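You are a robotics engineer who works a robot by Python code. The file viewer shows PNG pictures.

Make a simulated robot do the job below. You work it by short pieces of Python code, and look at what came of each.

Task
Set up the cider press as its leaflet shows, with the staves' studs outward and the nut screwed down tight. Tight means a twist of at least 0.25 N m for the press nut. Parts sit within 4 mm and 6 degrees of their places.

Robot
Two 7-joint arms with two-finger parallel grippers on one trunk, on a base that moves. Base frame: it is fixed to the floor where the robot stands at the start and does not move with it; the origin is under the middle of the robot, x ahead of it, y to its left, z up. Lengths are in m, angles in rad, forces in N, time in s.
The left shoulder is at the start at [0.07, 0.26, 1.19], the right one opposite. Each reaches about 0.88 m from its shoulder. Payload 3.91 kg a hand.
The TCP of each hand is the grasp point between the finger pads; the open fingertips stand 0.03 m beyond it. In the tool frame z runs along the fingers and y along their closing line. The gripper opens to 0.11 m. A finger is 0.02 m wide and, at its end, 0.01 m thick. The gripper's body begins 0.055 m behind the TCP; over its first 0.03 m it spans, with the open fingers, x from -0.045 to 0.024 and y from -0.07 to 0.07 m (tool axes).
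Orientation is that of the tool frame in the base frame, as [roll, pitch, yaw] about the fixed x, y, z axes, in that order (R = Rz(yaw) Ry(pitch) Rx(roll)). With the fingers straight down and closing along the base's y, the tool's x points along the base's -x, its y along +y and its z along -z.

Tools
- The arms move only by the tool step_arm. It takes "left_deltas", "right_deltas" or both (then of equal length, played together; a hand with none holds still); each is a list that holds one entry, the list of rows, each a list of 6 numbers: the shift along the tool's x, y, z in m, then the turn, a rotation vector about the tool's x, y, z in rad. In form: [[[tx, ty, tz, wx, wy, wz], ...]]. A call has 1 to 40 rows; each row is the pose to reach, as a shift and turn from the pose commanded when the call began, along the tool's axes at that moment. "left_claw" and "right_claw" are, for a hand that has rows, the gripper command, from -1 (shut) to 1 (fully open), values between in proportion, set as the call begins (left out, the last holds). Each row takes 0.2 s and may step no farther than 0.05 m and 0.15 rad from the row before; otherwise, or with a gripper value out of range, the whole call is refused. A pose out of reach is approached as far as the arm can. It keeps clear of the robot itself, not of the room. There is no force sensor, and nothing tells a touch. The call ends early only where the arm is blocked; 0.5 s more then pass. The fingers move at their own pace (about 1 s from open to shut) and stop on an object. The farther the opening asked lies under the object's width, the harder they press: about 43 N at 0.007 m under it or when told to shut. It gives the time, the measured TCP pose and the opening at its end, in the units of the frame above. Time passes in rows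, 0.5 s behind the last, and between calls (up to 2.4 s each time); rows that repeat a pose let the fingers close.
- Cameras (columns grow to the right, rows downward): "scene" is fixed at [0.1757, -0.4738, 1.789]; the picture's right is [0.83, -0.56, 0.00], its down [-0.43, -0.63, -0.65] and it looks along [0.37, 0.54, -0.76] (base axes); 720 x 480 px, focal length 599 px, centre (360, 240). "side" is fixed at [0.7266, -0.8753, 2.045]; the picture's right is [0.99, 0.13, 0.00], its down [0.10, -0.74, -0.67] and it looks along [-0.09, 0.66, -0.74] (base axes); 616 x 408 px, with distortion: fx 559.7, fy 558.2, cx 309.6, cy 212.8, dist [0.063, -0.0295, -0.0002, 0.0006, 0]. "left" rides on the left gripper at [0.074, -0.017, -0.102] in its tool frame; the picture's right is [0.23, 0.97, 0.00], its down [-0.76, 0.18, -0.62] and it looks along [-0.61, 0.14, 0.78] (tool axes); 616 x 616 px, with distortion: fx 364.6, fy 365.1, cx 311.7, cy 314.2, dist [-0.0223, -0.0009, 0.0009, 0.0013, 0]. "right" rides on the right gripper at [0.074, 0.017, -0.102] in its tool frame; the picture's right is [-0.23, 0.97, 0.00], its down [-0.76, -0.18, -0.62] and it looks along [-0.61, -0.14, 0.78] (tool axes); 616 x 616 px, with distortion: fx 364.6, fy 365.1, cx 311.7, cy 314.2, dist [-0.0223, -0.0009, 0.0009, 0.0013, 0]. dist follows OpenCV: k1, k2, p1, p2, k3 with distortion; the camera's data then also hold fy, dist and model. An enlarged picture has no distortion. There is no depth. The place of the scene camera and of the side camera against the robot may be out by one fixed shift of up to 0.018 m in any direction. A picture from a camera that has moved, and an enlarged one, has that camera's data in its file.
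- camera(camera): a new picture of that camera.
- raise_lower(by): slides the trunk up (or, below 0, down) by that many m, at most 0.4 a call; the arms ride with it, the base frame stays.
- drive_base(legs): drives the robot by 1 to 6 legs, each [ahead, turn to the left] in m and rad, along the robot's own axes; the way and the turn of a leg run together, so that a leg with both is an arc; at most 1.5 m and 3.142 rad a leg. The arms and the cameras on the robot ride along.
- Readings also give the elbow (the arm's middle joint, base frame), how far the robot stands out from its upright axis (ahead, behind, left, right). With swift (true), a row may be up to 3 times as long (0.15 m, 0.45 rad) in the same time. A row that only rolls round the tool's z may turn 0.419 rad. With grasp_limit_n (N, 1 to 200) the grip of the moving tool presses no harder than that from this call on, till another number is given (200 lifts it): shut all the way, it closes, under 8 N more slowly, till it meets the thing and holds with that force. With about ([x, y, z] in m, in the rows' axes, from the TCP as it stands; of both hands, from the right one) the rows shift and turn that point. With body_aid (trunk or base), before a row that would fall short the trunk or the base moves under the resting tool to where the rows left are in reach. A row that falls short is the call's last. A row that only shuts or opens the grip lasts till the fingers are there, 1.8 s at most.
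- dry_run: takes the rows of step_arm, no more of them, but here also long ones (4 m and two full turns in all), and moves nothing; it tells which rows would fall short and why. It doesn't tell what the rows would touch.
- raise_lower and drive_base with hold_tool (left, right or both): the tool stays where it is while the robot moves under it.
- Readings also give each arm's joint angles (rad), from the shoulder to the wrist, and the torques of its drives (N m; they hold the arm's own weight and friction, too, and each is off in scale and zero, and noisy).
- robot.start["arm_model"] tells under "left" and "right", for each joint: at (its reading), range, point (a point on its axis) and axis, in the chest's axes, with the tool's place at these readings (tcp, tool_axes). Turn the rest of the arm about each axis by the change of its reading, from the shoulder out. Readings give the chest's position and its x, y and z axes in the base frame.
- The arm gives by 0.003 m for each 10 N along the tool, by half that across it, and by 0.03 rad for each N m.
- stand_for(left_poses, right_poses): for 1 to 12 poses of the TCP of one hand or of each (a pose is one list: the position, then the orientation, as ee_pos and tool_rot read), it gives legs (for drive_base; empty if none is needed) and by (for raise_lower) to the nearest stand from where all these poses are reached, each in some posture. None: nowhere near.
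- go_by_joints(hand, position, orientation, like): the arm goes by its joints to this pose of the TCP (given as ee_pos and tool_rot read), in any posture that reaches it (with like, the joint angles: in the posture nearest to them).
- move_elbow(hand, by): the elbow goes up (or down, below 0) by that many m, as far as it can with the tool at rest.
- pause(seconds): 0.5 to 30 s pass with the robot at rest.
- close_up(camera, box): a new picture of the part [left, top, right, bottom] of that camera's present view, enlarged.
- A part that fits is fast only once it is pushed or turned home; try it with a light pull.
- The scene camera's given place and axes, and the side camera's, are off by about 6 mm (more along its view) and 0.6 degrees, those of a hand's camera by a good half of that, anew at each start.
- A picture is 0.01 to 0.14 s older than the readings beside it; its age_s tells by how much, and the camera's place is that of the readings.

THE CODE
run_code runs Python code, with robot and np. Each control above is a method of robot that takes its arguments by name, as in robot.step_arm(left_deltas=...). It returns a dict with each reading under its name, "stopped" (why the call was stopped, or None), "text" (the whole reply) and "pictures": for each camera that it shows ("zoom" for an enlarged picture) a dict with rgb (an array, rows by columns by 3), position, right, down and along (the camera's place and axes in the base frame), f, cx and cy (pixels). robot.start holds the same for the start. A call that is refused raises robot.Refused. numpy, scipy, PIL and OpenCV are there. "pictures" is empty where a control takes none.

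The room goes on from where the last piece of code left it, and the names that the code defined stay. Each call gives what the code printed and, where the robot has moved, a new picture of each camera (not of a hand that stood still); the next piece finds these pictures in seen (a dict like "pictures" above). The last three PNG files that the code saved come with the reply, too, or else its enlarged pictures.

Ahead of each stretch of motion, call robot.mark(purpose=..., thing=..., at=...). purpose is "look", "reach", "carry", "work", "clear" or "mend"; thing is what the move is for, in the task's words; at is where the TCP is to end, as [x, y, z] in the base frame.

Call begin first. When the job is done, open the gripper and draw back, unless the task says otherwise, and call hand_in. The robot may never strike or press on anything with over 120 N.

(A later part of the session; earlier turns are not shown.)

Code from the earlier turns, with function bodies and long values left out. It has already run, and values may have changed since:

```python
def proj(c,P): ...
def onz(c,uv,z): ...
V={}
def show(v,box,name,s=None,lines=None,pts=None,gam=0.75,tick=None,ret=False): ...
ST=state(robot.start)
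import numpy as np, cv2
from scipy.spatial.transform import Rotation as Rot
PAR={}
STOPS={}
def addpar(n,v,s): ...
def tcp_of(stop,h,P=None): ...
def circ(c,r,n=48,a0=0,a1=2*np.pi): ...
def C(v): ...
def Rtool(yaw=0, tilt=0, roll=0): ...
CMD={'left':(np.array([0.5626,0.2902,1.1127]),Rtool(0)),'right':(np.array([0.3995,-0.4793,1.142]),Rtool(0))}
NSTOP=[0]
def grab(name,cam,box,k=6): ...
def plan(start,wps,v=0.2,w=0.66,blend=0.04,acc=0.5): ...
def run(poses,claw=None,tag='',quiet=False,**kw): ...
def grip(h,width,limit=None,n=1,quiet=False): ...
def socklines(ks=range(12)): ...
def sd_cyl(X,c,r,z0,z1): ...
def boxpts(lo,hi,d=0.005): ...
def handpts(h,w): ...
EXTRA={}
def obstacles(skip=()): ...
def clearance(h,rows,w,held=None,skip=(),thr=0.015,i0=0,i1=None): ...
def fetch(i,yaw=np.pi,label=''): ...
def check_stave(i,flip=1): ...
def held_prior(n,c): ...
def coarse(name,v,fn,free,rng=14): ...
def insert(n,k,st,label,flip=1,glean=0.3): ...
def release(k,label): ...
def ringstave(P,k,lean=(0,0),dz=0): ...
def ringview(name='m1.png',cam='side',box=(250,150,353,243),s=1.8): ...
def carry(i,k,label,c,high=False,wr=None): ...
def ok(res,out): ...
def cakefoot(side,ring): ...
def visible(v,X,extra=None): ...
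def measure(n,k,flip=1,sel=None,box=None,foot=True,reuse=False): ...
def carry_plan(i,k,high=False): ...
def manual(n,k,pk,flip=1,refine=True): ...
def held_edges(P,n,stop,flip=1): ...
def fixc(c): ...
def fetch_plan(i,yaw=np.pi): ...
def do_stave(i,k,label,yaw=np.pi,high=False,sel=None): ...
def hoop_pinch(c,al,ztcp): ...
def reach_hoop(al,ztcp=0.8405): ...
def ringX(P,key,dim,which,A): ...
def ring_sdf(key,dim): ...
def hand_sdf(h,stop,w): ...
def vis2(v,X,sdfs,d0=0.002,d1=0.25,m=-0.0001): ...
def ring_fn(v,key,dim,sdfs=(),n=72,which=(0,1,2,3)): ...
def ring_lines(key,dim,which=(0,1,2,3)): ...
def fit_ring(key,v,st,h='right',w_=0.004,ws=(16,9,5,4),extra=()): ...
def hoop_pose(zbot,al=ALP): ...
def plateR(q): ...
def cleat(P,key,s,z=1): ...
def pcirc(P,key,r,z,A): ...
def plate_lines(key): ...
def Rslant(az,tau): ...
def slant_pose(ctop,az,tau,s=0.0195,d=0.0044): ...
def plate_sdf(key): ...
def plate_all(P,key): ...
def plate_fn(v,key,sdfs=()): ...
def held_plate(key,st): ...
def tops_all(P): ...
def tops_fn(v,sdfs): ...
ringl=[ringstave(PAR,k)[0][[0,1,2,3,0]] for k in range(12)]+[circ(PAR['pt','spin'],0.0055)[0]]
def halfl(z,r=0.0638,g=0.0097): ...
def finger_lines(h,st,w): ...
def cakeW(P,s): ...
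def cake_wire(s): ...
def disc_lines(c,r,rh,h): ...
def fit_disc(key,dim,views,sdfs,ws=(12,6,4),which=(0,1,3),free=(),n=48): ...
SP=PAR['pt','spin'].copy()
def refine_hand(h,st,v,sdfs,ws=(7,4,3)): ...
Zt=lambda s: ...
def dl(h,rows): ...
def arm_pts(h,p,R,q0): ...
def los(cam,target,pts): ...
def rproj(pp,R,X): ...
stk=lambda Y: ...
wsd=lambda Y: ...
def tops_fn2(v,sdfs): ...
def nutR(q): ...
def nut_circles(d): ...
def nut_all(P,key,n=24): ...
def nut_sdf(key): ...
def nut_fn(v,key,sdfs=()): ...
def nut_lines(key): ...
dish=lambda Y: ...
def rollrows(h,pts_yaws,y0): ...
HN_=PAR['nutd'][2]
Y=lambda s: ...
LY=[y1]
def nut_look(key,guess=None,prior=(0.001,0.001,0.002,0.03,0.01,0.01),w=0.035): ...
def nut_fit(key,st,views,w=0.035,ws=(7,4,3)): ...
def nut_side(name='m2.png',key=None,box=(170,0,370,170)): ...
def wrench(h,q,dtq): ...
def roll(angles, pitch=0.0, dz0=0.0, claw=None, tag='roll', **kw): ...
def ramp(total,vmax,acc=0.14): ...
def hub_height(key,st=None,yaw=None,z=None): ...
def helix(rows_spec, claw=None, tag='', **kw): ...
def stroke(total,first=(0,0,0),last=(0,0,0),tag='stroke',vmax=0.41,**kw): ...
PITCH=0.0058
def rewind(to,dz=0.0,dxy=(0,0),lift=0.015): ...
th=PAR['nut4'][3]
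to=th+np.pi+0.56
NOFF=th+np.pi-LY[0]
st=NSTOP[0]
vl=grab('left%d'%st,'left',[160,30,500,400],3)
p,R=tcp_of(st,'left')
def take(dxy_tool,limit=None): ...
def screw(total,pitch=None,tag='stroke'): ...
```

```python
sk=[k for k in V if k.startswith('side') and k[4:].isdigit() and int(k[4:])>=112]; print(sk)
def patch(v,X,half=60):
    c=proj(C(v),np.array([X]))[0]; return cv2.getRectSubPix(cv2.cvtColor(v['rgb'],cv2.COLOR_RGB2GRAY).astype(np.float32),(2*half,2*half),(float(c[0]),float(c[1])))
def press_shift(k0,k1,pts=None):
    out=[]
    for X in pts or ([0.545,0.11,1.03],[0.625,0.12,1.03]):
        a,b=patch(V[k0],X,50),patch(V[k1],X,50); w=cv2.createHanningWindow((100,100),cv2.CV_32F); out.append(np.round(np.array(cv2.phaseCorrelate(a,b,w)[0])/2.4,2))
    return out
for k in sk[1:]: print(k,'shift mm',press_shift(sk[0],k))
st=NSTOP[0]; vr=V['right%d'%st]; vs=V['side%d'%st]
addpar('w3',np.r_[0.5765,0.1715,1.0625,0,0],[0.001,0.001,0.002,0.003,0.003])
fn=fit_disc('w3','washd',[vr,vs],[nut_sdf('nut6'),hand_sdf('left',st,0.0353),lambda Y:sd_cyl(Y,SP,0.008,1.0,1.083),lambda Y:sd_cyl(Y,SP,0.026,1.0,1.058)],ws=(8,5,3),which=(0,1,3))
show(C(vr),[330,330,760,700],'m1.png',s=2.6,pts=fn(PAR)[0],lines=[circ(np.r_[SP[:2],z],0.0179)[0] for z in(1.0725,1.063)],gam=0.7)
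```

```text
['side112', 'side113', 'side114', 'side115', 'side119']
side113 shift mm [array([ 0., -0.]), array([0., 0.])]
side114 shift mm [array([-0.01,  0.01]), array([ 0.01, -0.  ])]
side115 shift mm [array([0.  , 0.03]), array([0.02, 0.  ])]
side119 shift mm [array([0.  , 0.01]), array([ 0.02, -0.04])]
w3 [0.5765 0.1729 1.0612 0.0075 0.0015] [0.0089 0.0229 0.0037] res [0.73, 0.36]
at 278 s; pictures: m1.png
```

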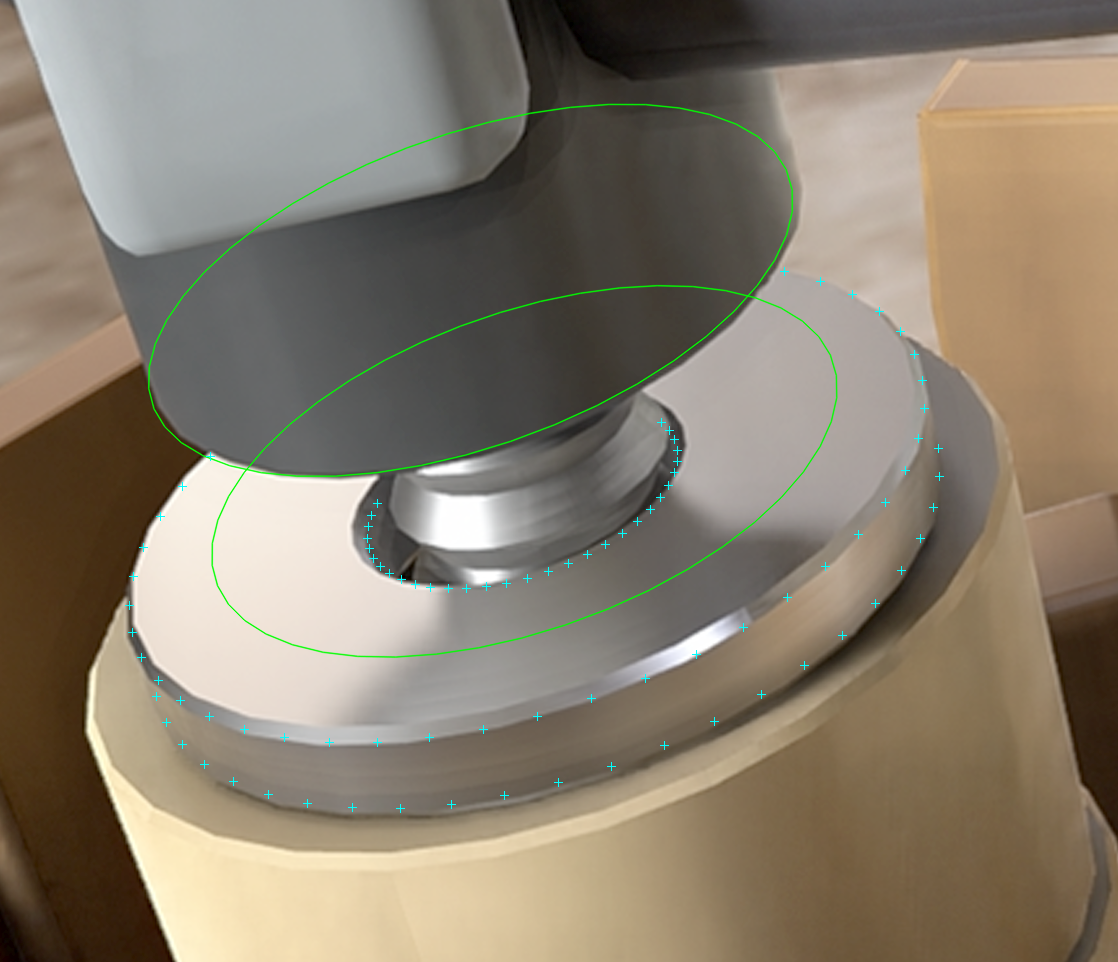

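```python
PITCH=0.004
def regrip(key,prev,to,dz,limit=None):
    global NOFF
    th=PAR[prev][3]; k=np.round((to-th)/np.pi); o=to-th-k*np.pi; print('grip offset',round(o,2)); assert abs(o)<0.6
    robot.mark(purpose='reach',thing='press nut',at=[float(x) for x in CMD['left'][0]+[0,0,dz]])
    rewind(to,dz=dz)
    st=NSTOP[0]; vl=grab('left%d'%st,'left',[160,30,500,400],3)
    addpar(key,np.r_[SP[:2],PAR[prev][2],th+k*np.pi,0,0],[0.002,0.002,0.0002,0.1,0.01,0.01]); nut_fit(key,st,[vl],w=0.05,ws=(14,8,4))
    p,R=tcp_of(st,'left'); c=R.T@(PAR[key][:3]-p); NOFF=PAR[key][3]-LY[0]; print('hub in tool',c,'o',-NOFF)
    assert np.linalg.norm(c[:2])<0.003 and abs(NOFF+o)<0.06
    take(c[:2],limit); return c
regrip('nut7','nut6',-0.58,0.001)
robot.mark(purpose='work',thing='press nut',at=[float(x) for x in CMD['left'][0]-[0,0,0.0038]])
screw(LY[0]+6.52)
print('force on the hand',wrench('left',ST['left']['q'],ST['left']['tq']-STOPS[112]['left']['tq']),LY)
_=hub_height('nut8')
```

```text
grip offset 0.11
left t 283.6 p [0.5792 0.1718 1.1205] err mm [ 0.4 -1.4  1.4] mrad [-1.9  1.3  1.4] w 0.0505 chest z 1.4127 
   q [ 1.712 -0.112 -1.848  1.813 -1.248  0.07   2.887] tq [19.46  0.94  6.57 -0.91  0.01 -0.15 -0.11]
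nut7 [ 0.5778  0.1712  1.102  -0.7014 -0.0031  0.0009] res [0.62]
hub in tool [ 0.0012 -0.0002  0.0173] o 0.12138226262778129
left t 284.4 p [0.5782 0.173  1.1196] err mm [ 0.4 -0.7  0.5] mrad [-2.8  1.8  0.4] w 0.0352 chest z 1.4132 
   q [ 1.723 -0.112 -1.864  1.82  -1.227  0.075  2.894] tq [19.68  2.17  6.62 -0.86 -0.3  -0.4  -0.06]
left t 288.3 p [0.5769 0.1721 1.1148] err mm [-0.9 -1.6 -0.5] mrad [2.1 1.2 2.2] w 0.0352 chest z 1.4123 
   q [ 1.974 -0.239 -2.199  1.859 -0.778  0.197 -2.92 ] tq [18.6   3.21  4.55 -1.91  0.05 -0.18 -0.11]
helical rows
force on the hand [-2.4078  0.3529  9.024 ] [np.float64(-6.520000000000001)]
nut8 [ 0.5774  0.1727  1.0973 -6.6592  0.0134 -0.0046] res [0.89, 0.48]
nut bottom 1.0686  yaw - hand yaw -0.139  hub top in tool z 0.0175
at 288 s; pictures: scene, left, side, m2.png
```

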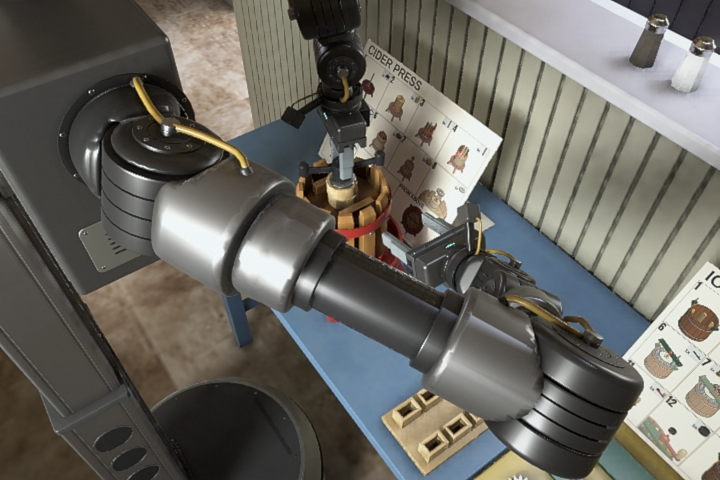

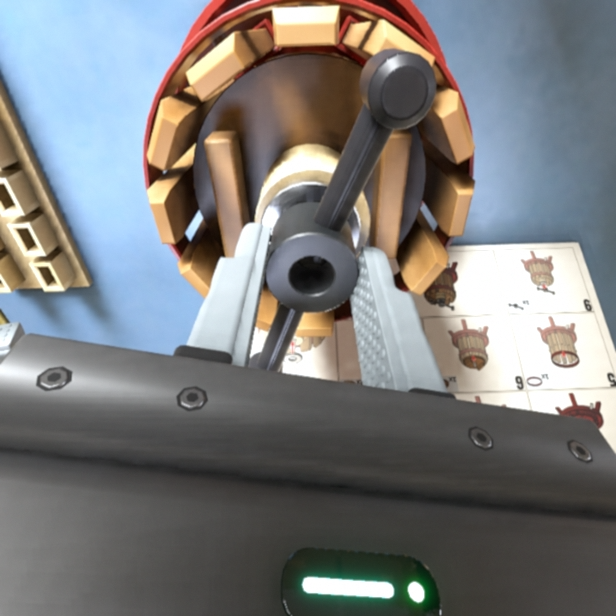

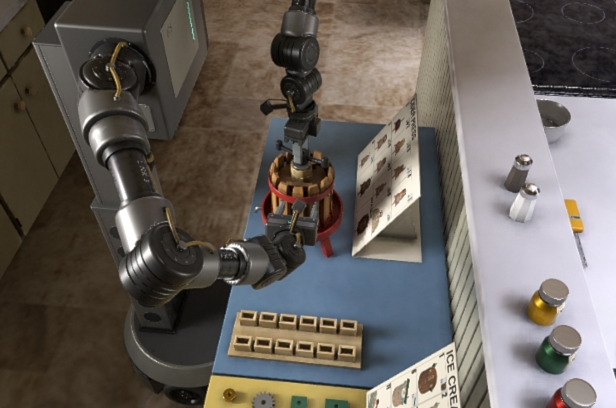

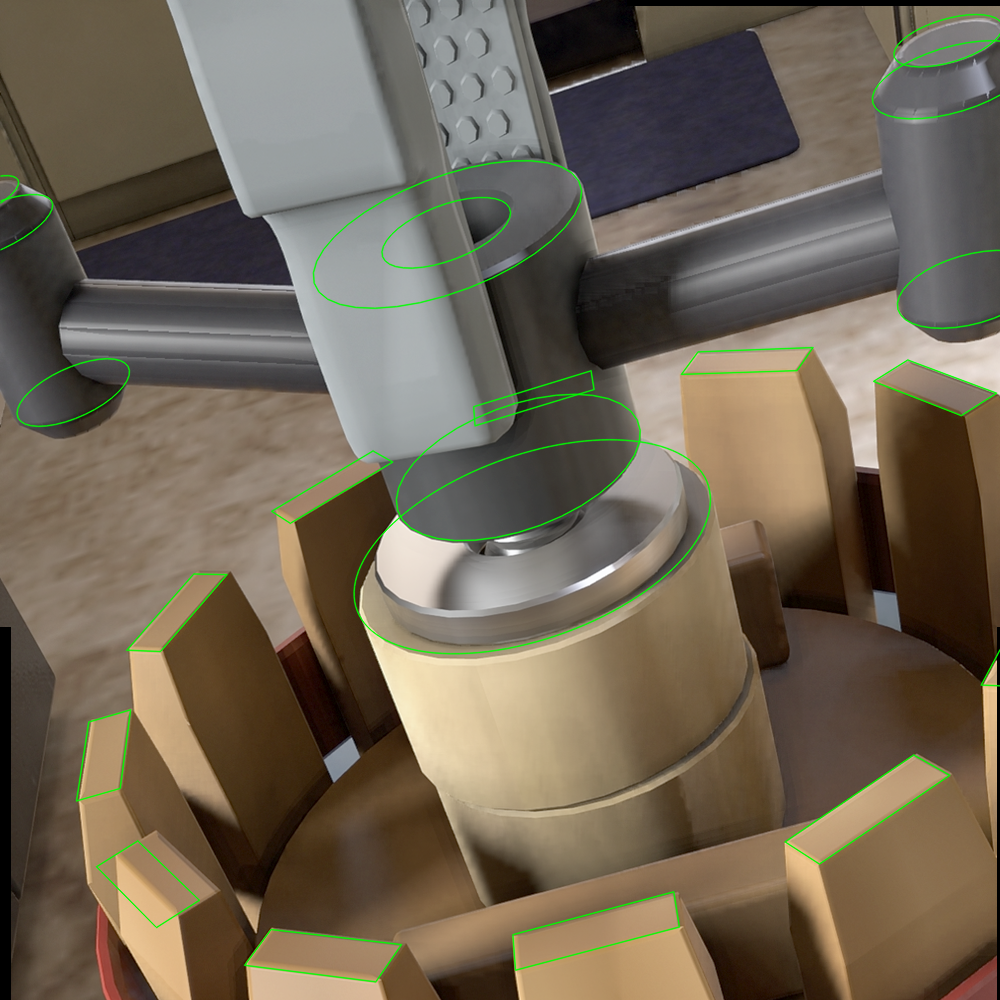

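```python
regrip('nut9','nut8',-0.58,0.0)
robot.mark(purpose='work',thing='press nut',at=[float(x) for x in CMD['left'][0]-[0,0,0.0038]])
screw(LY[0]+6.50)
print('force on the hand',wrench('left',ST['left']['q'],ST['left']['tq']-STOPS[112]['left']['tq']),LY)
vr,vs=hub_height('nut10'); st=NSTOP[0]
show(C(vr),[330,330,760,700],'m1.png',s=2.6,lines=[circ(np.r_[SP[:2],z],0.0179)[0] for z in(1.0648,1.0617)]+ring_lines('w3','washd',(1,)),gam=0.7)
print(press_shift('side112','side%d'%st))
```

```text
grip offset -0.2
left t 293.8 p [0.577  0.1731 1.1138] err mm [-0.8 -0.6 -1.5] mrad [-0.5  1.6  7.4] w 0.0501 chest z 1.4119 
   q [ 1.717 -0.113 -1.871  1.817 -1.225  0.072  2.897] tq [18.93  1.34  6.28 -0.45  0.01 -0.19 -0.06]
nut9 [ 0.5768  0.1711  1.0979 -0.3812  0.0041  0.0035] res [0.81]
hub in tool [-0.0003 -0.001   0.0158] o -0.19883809095780713
left t 294.9 p [0.5765 0.1726 1.1146] err mm [-1.  -0.1 -0.7] mrad [ 1.7  1.3 -6.6] w 0.0346 chest z 1.4119 
   q [ 1.719 -0.117 -1.873  1.813 -1.225  0.073  2.887] tq [20.09  1.16  7.79 -1.32  0.08 -0.15 -0.06]
left t 298.8 p [0.5762 0.1724 1.1106] err mm [-1.3 -0.3 -1. ] mrad [ 4.3 -3.4 -3.8] w 0.0347 chest z 1.4122 
   q [ 1.934 -0.223 -2.166  1.855 -0.834  0.169 -2.92 ] tq [18.96  4.06  6.79 -1.46  0.37  0.15 -0.13]
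helical rows
force on the hand [0.1504 0.9185 3.1278] [np.float64(-6.500000000000002)]
nut10 [ 0.5772  0.1737  1.0928 -6.2487 -0.0072  0.0014] res [0.72, 0.55]
nut bottom 1.0641  yaw - hand yaw 0.251  hub top in tool z 0.0178
[array([-0.05,  0.03]), array([0.01, 0.  ])]
at 299 s; pictures: scene, left, side, m2.png, m1.png
```

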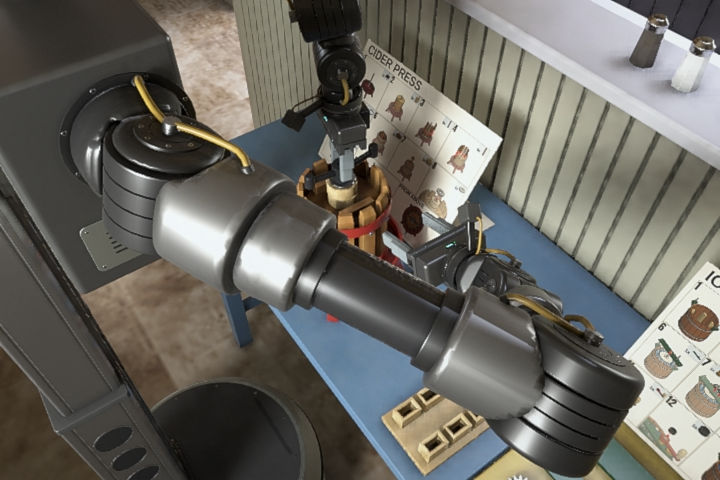

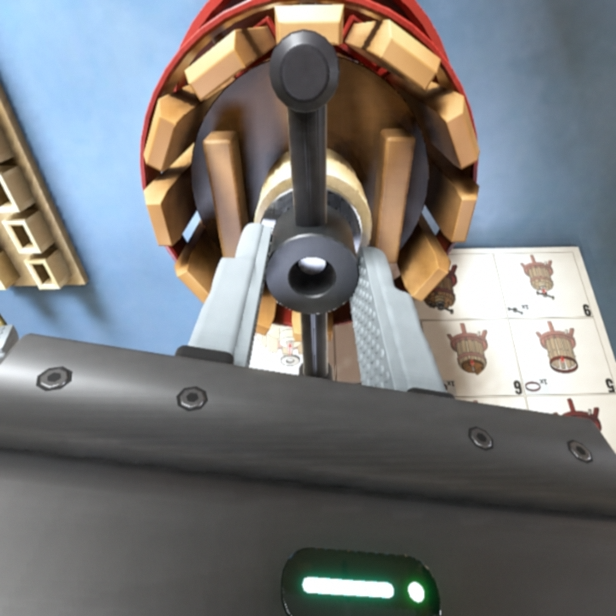

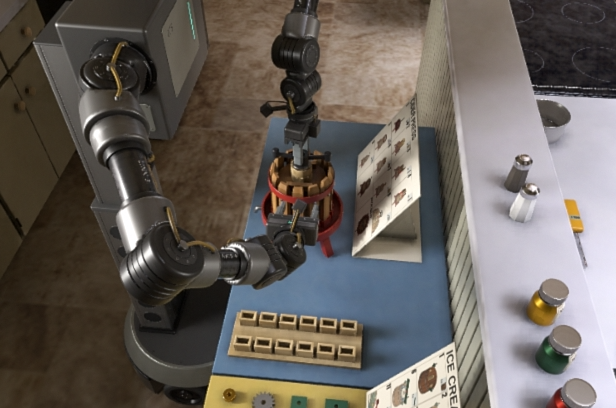

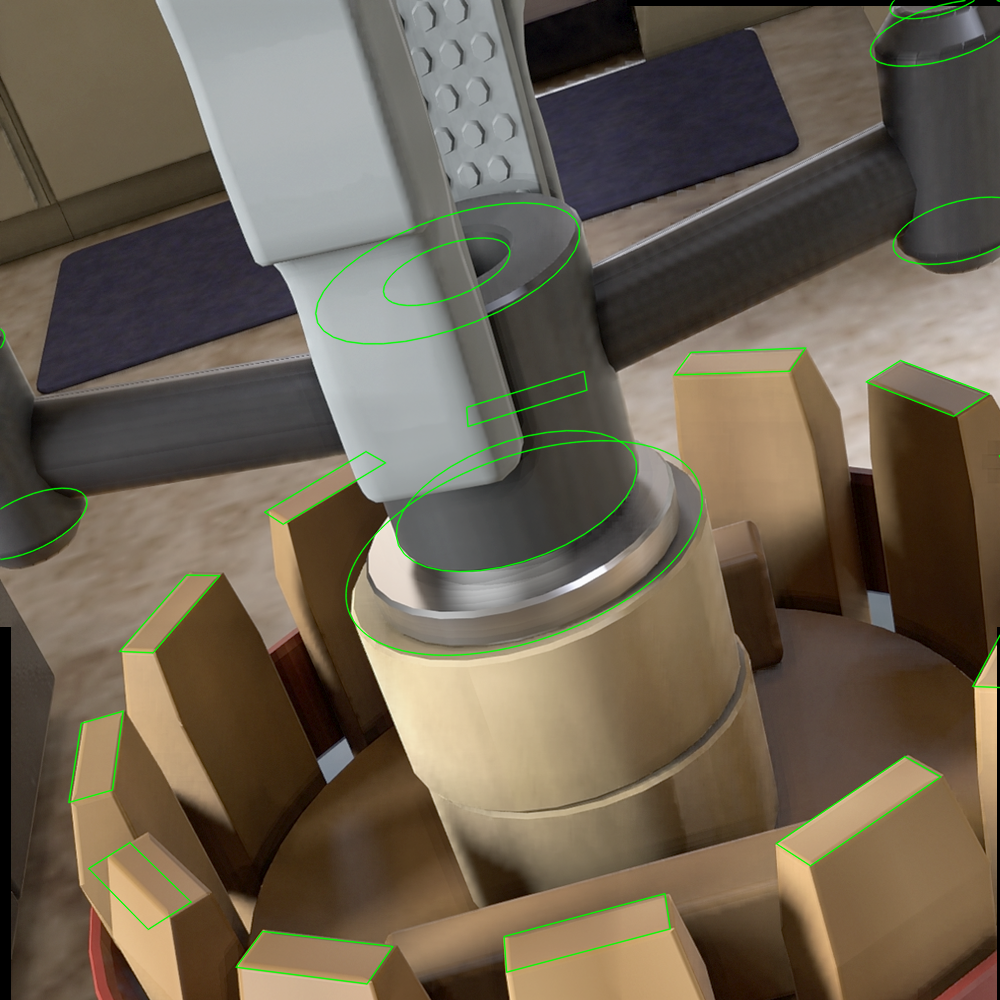

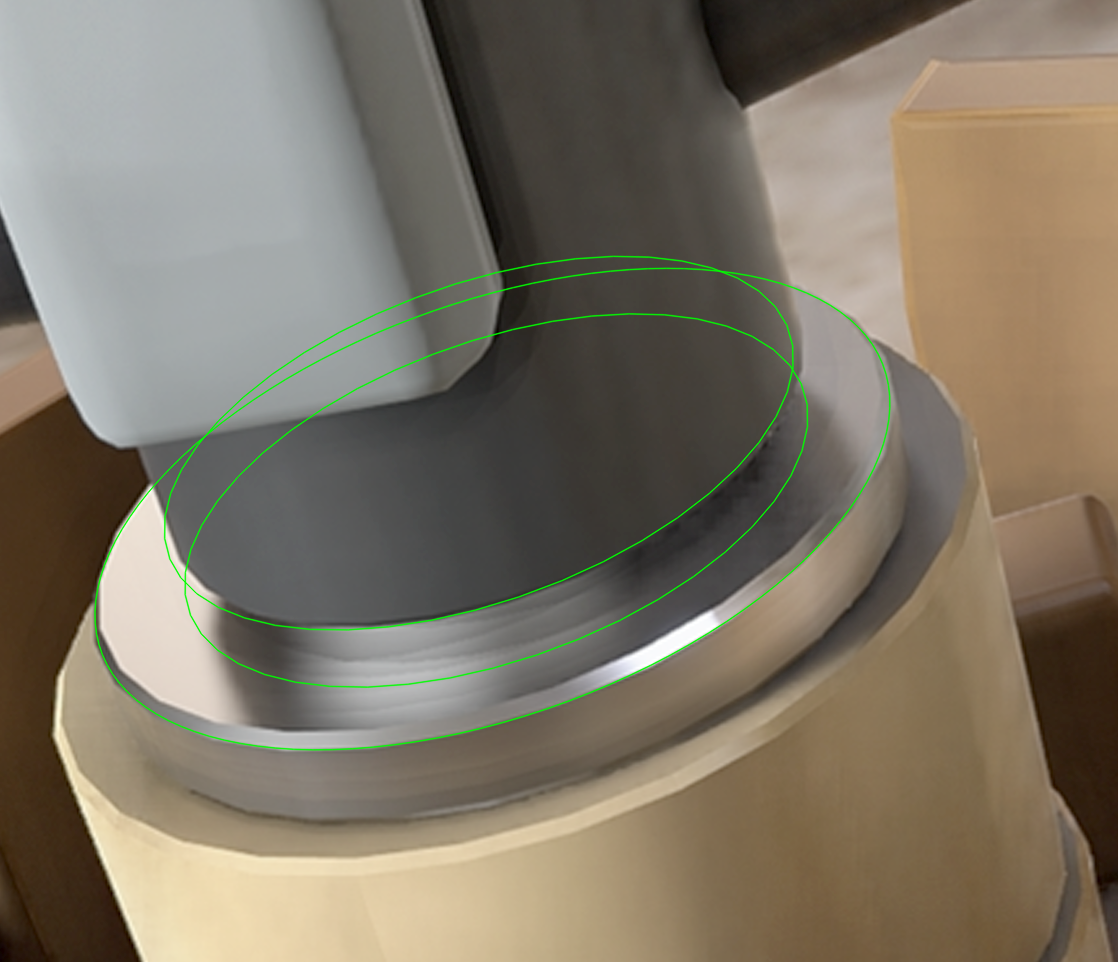

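```python
PAR['nut10'][2]=1.0648+HN_
th=PAR['nut10'][3]; print(th+2*np.pi)
def regrip(key,prev,to,dz,limit=None):
    global NOFF
    th=PAR[prev][3]; k=np.round((to-th)/np.pi); o=to-th-k*np.pi; print('grip offset',round(o,2)); assert abs(o)<0.62
    robot.mark(purpose='reach',thing='press nut',at=[float(x) for x in CMD['left'][0]+[0,0,dz]])
    rewind(to,dz=dz)
    st=NSTOP[0]; vl=grab('left%d'%st,'left',[160,30,500,400],3)
    addpar(key,np.r_[SP[:2],PAR[prev][2],th+k*np.pi,0,0],[0.002,0.002,0.0002,0.1,0.01,0.01]); nut_fit(key,st,[vl],w=0.05,ws=(14,8,4))
    p,R=tcp_of(st,'left'); c=R.T@(PAR[key][:3]-p); NOFF=PAR[key][3]-LY[0]; print('hub in tool',c,'o',-NOFF)
    assert np.linalg.norm(c[:2])<0.003 and abs(NOFF+o)<0.06
    take(c[:2],limit); return c
regrip('nut11','nut10',-0.56,0.0,limit=26)
robot.mark(purpose='work',thing='press nut',at=[float(x) for x in CMD['left'][0]-[0,0,0.003]])
screw(4.2)
vr,vs=hub_height('nut12'); st=NSTOP[0]
show(C(vr),[330,330,760,700],'m1.png',s=2.6,lines=[circ(np.r_[SP[:2],z],0.0179)[0] for z in(1.0617,)]+ring_lines('w3','washd',(1,)),gam=0.7)
```

```text
0.03451522907801863
grip offset -0.59
left t 304.6 p [0.5761 0.1709 1.1129] err mm [-1.4 -1.8  1.3] mrad [0.2 1.  0.4] w 0.0502 chest z 1.4134 
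   q [ 1.719 -0.122 -1.888  1.812 -1.206  0.068  2.913] tq [19.01  0.99  6.49 -1.    0.01 -0.17 -0.14]
nut11 [ 0.5767  0.1711  1.0949  0.0339  0.0007 -0.0016] res [0.64]
hub in tool [0.0003 0.0007 0.0172] o -0.593899241085337
left t 306.0 p [0.5777 0.1729 1.1117] err mm [ 0.1 -0.5  0.1] mrad [0.2 1.  0.4] w 0.0354 chest z 1.4135 
   q [ 1.717 -0.119 -1.888  1.815 -1.206  0.065  2.915] tq [18.75  0.9   6.27 -0.02 -0.13  0.25  0.02]
left t 309.6 p [0.5764 0.1719 1.1093] err mm [-1.2 -1.5  0.4] mrad [ 1.7 -0.3 75.4] w 0.0388 chest z 1.4125 
   q [ 1.88  -0.19  -2.107  1.843 -0.92   0.145 -1.133] tq [18.7   1.01  5.49  0.53  0.12 -0.1  -2.46]
helical rows
nut12 [ 0.5773  0.1735  1.0914 -4.1651  0.0006  0.0033] res [1.12, 0.6]
nut bottom 1.0627  yaw - hand yaw 0.595  hub top in tool z 0.0179
at 310 s; pictures: scene, left, side, m2.png, m1.png
```

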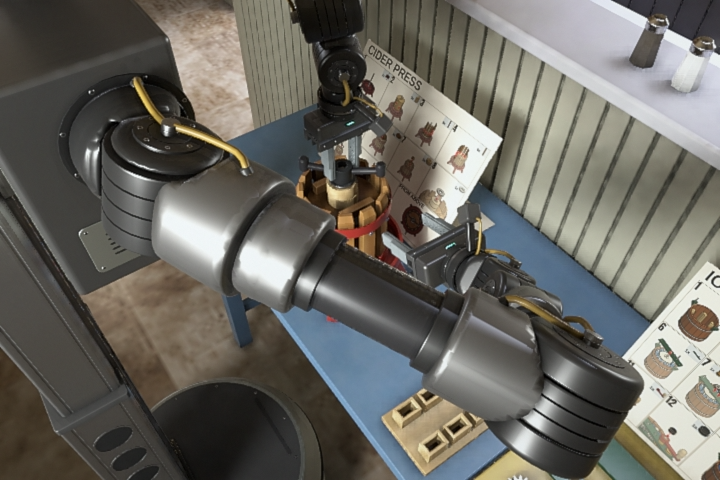

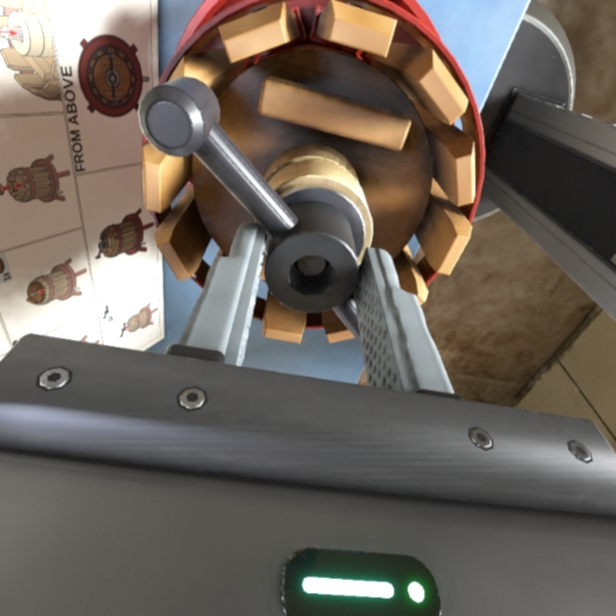

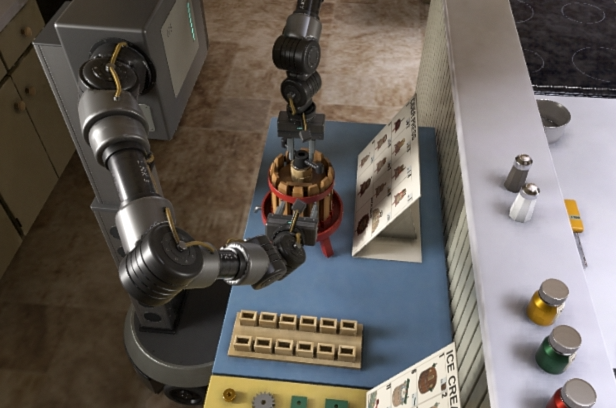

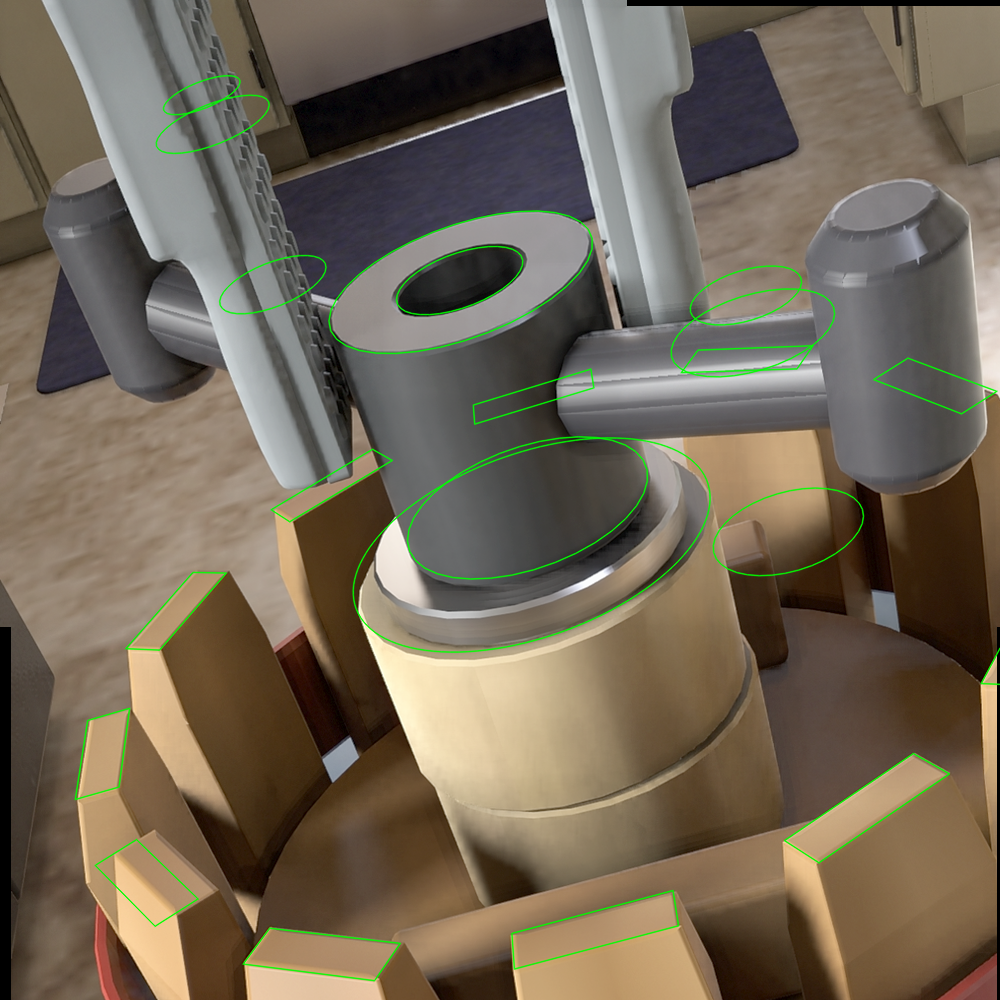

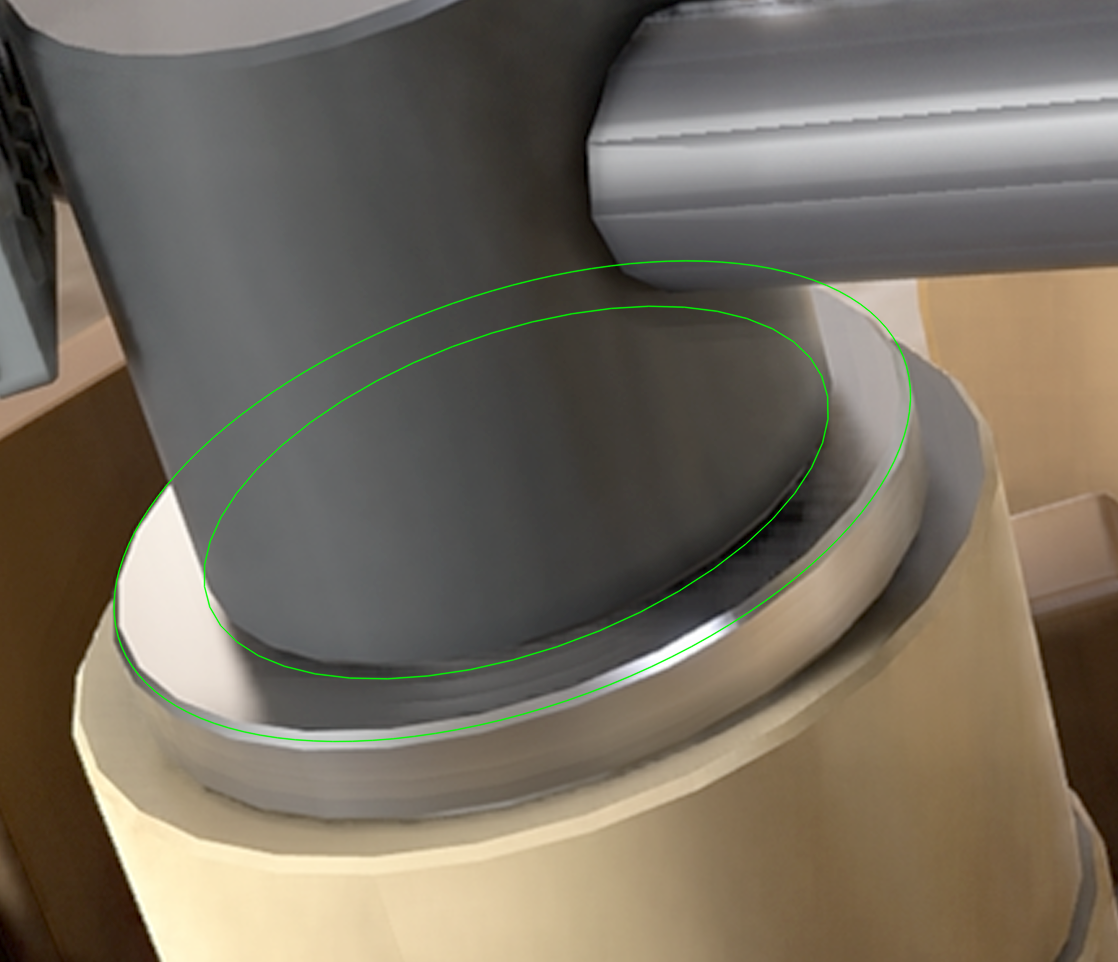

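```python
print(press_shift('side112','side%d'%st))
vl=grab('left%d'%st,'left',[100,0,540,400],3)
k=onz(C(vr),np.array([881,205]),1.1025); print('knob',k,np.arctan2(k[1]-SP[1],k[0]-SP[0]))
th=np.arctan2(k[1]-SP[1],k[0]-SP[0])
addpar('nut13',np.r_[SP[:2],1.0914,th,0,0],[0.001,0.001,0.001,0.1,0.01,0.01]); refine_hand('left',st,vl,[hand_sdf('left',st,0.039),stk,nut_sdf('nut13')],ws=(10,6,3))
nut_fit('nut13',st,[vl,vr,vs],w=0.039,ws=(14,8,4,3))
show(C(vl),[0,0,1320,1100],'m1.png',s=0.9,lines=nut_lines('nut13')[:9]+ringl+plate_lines('plate2')[1:4:2],gam=0.7)
vs2=grab('side%db'%st,'side',[250,150,353,265],6)
a=show(C(V['side95']),[0,0,588,570],'x',s=1.2,gam=0.8,ret=True) if 'side95' in V else None
print([k for k in V if k.startswith('side')][-14:])
show(C(vs2),[0,0,616,690],'m2.png',s=1.6,gam=0.8,lines=ring_lines('hoop3','hoopd',(1,))+socklines({7,8,9,10,11}))
```

```text
[array([-0.04,  0.06]), array([0.02, 0.01])]
knob [0.6277 0.1284 1.1025] -0.7135186330836889
tops 94 0.75
131 left read [-1.1 -0.5  1.4] [ 0.2 -0.9 -1.7] cam [ 0.1 -0.1 -0.6] [-0.9  0.4 -0.7] cmd (array([0.1, 1. , 1. ]), array([ -1.5,  -0.6, -77.1]))
nut13 [ 0.5775  0.1721  1.0915 -0.699   0.0023  0.0048] res [0.68, 1.01, 0.83]
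['side94', 'side95', 'side97', 'side101', 'side106', 'side112', 'side113', 'side114', 'side115', 'side119', 'side123', 'side127', 'side131', 'side131b']
at 310 s; pictures: m1.png, m2.png
```

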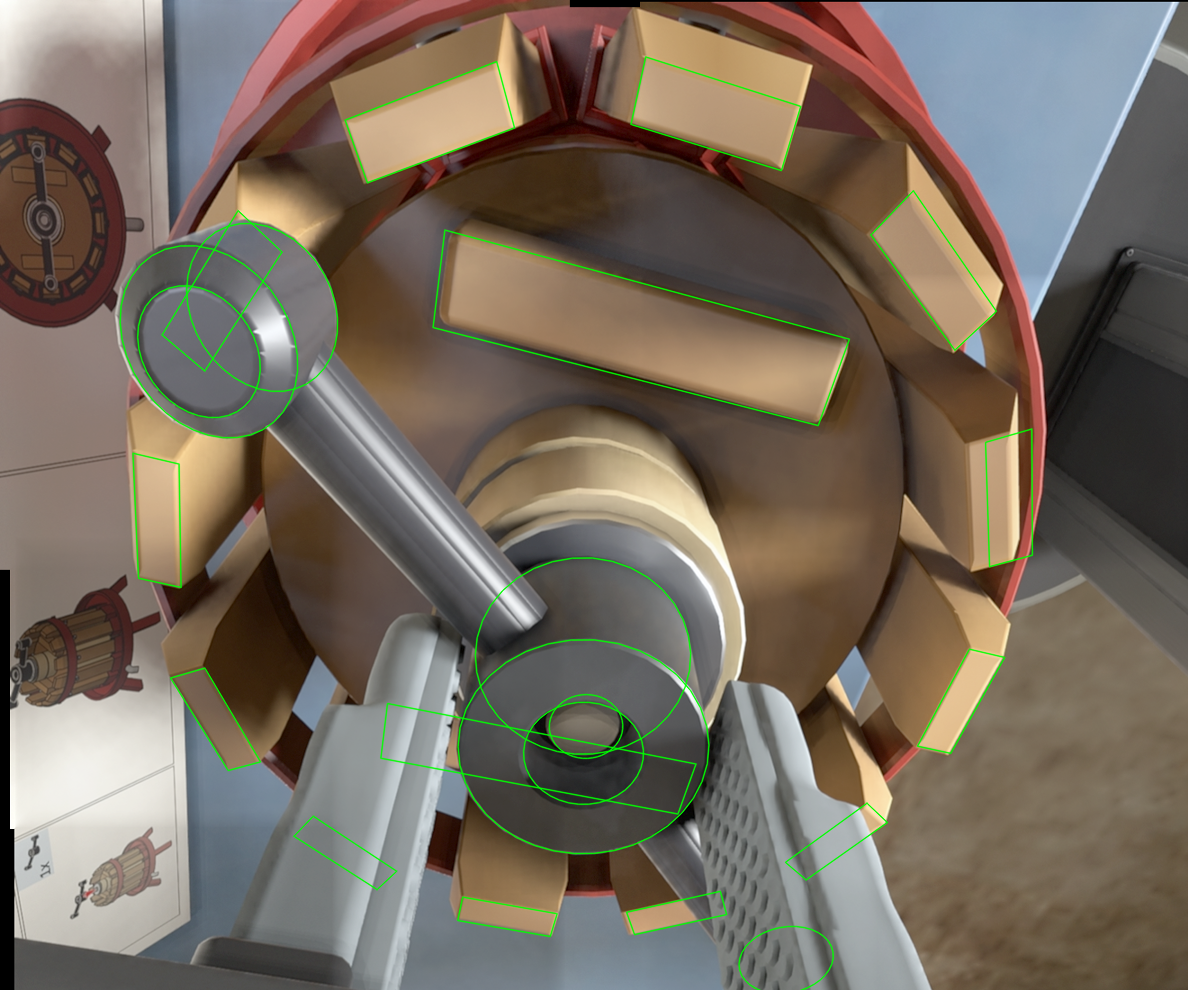

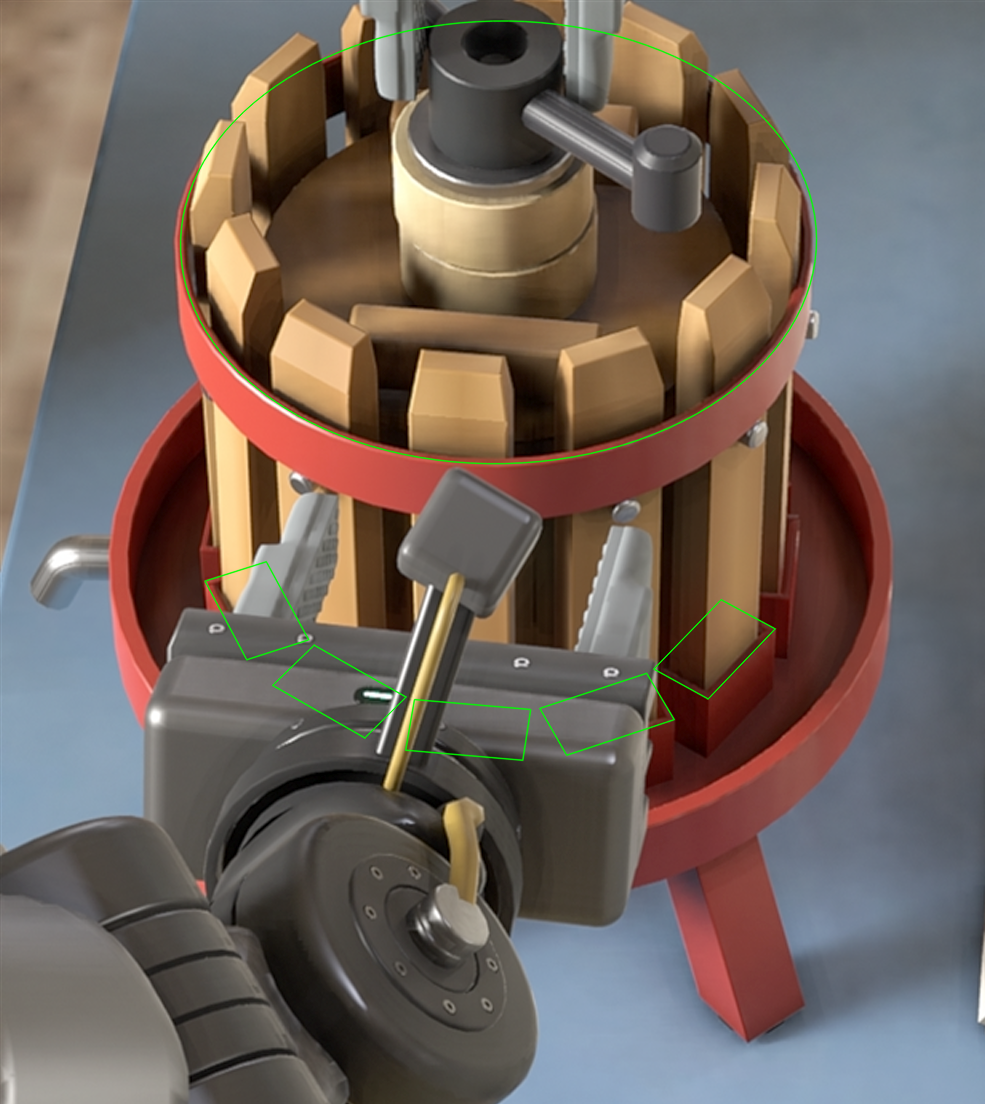

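```python
EXTRA['nut']=nut_sdf('nut13')
p0,R0=CMD['left']
robot.mark(purpose='clear',thing='press nut',at=[0.56,0.40,1.19])
helix([(-0.03,(0,0,0)),(-0.06,(0,0,0))],claw=0.066,tag='let go',grasp_limit_n=200)
assert ST['left']['w']>0.055
p,R=CMD['left']; y0=LY[0]
wl=[(p+[0,0,0.05],R,0.1,0.015),(np.array([0.57,0.30,1.18]),Rtool(y0+0.25),0.2,0.04),(np.array([0.565,0.40,1.18]),Rtool(y0+0.5),0.2)]
pr,Rr=CMD['right']; wr=[(pr+[0.0,-0.07,0.01],Rr,0.08)]
rl=plan(CMD['left'],wl); rr=plan(CMD['right'],wr); N=max(len(rl),len(rr)); rl+=[rl[-1]]*(N-len(rl)); rr+=[rr[-1]]*(N-len(rr))
print(clearance('left',rl,0.08),clearance('right',rr,0.11)); r=robot.dry_run(left_deltas=dl('left',rl),right_deltas=dl('right',rr)); print(r['text'][:200]); assert 'every row' in r['text']
run({'left':rl,'right':rr},{'left':0.085,'right':0.11},tag='draw back')
st=NSTOP[0]
vr=grab('right%d'%st,'right',[150,0,430,300],4); vs=grab('side%d'%st,'side',[250,135,353,265],6); vc=grab('scene%d'%st,'scene',[280,140,410,260],6)
show(C(vr),[0,0,1120,1200],'m1.png',s=0.95,gam=0.75); show(C(vs),[0,0,616,780],'m2.png',s=1.45,gam=0.8); show(C(vc),[0,0,780,720],'m3.png',s=1.4,gam=0.8)
```

```text
left t 310.4 p [0.577  0.1724 1.1077] err mm [-0.6 -1.  -1.2] mrad [ 0.4  1.6 -1.6] w 0.0658 chest z 1.4125 
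   q [ 1.88  -0.192 -2.107  1.845 -0.92   0.147 -1.15 ] tq [19.15  3.32  5.94 -2.06 -0.08 -0.09 -0.1 ]
{'nut': (11.6, 0)} {}
every row is in reach
left t 312.7 p [0.566  0.3998 1.1817] err mm [ 1.  -0.2  1.7] mrad [-1.1 -0.1 -1.6] w 0.0846 chest z 1.4144 
   q [ 2.082  0.436 -2.18   2.335 -0.988  0.094 -0.866] tq [16.76 -1.43  5.03 -1.31  0.01 -0.06 -0.1 ]
right t 312.7 p [ 0.5937 -0.0841  1.0904] err mm [-1.3  0.9  0.4] mrad [-0.  -1.4  1.6] w 0.1098 chest z 1.4144 
   q [ 1.281  1.216 -2.028  1.81  -0.091  0.77  -2.34 ] tq [10.73  4.    9.41  1.46  1.62  0.84  0.06]
at 313 s; pictures: scene, right, left, side, m1.png, m2.png, m3.png
```

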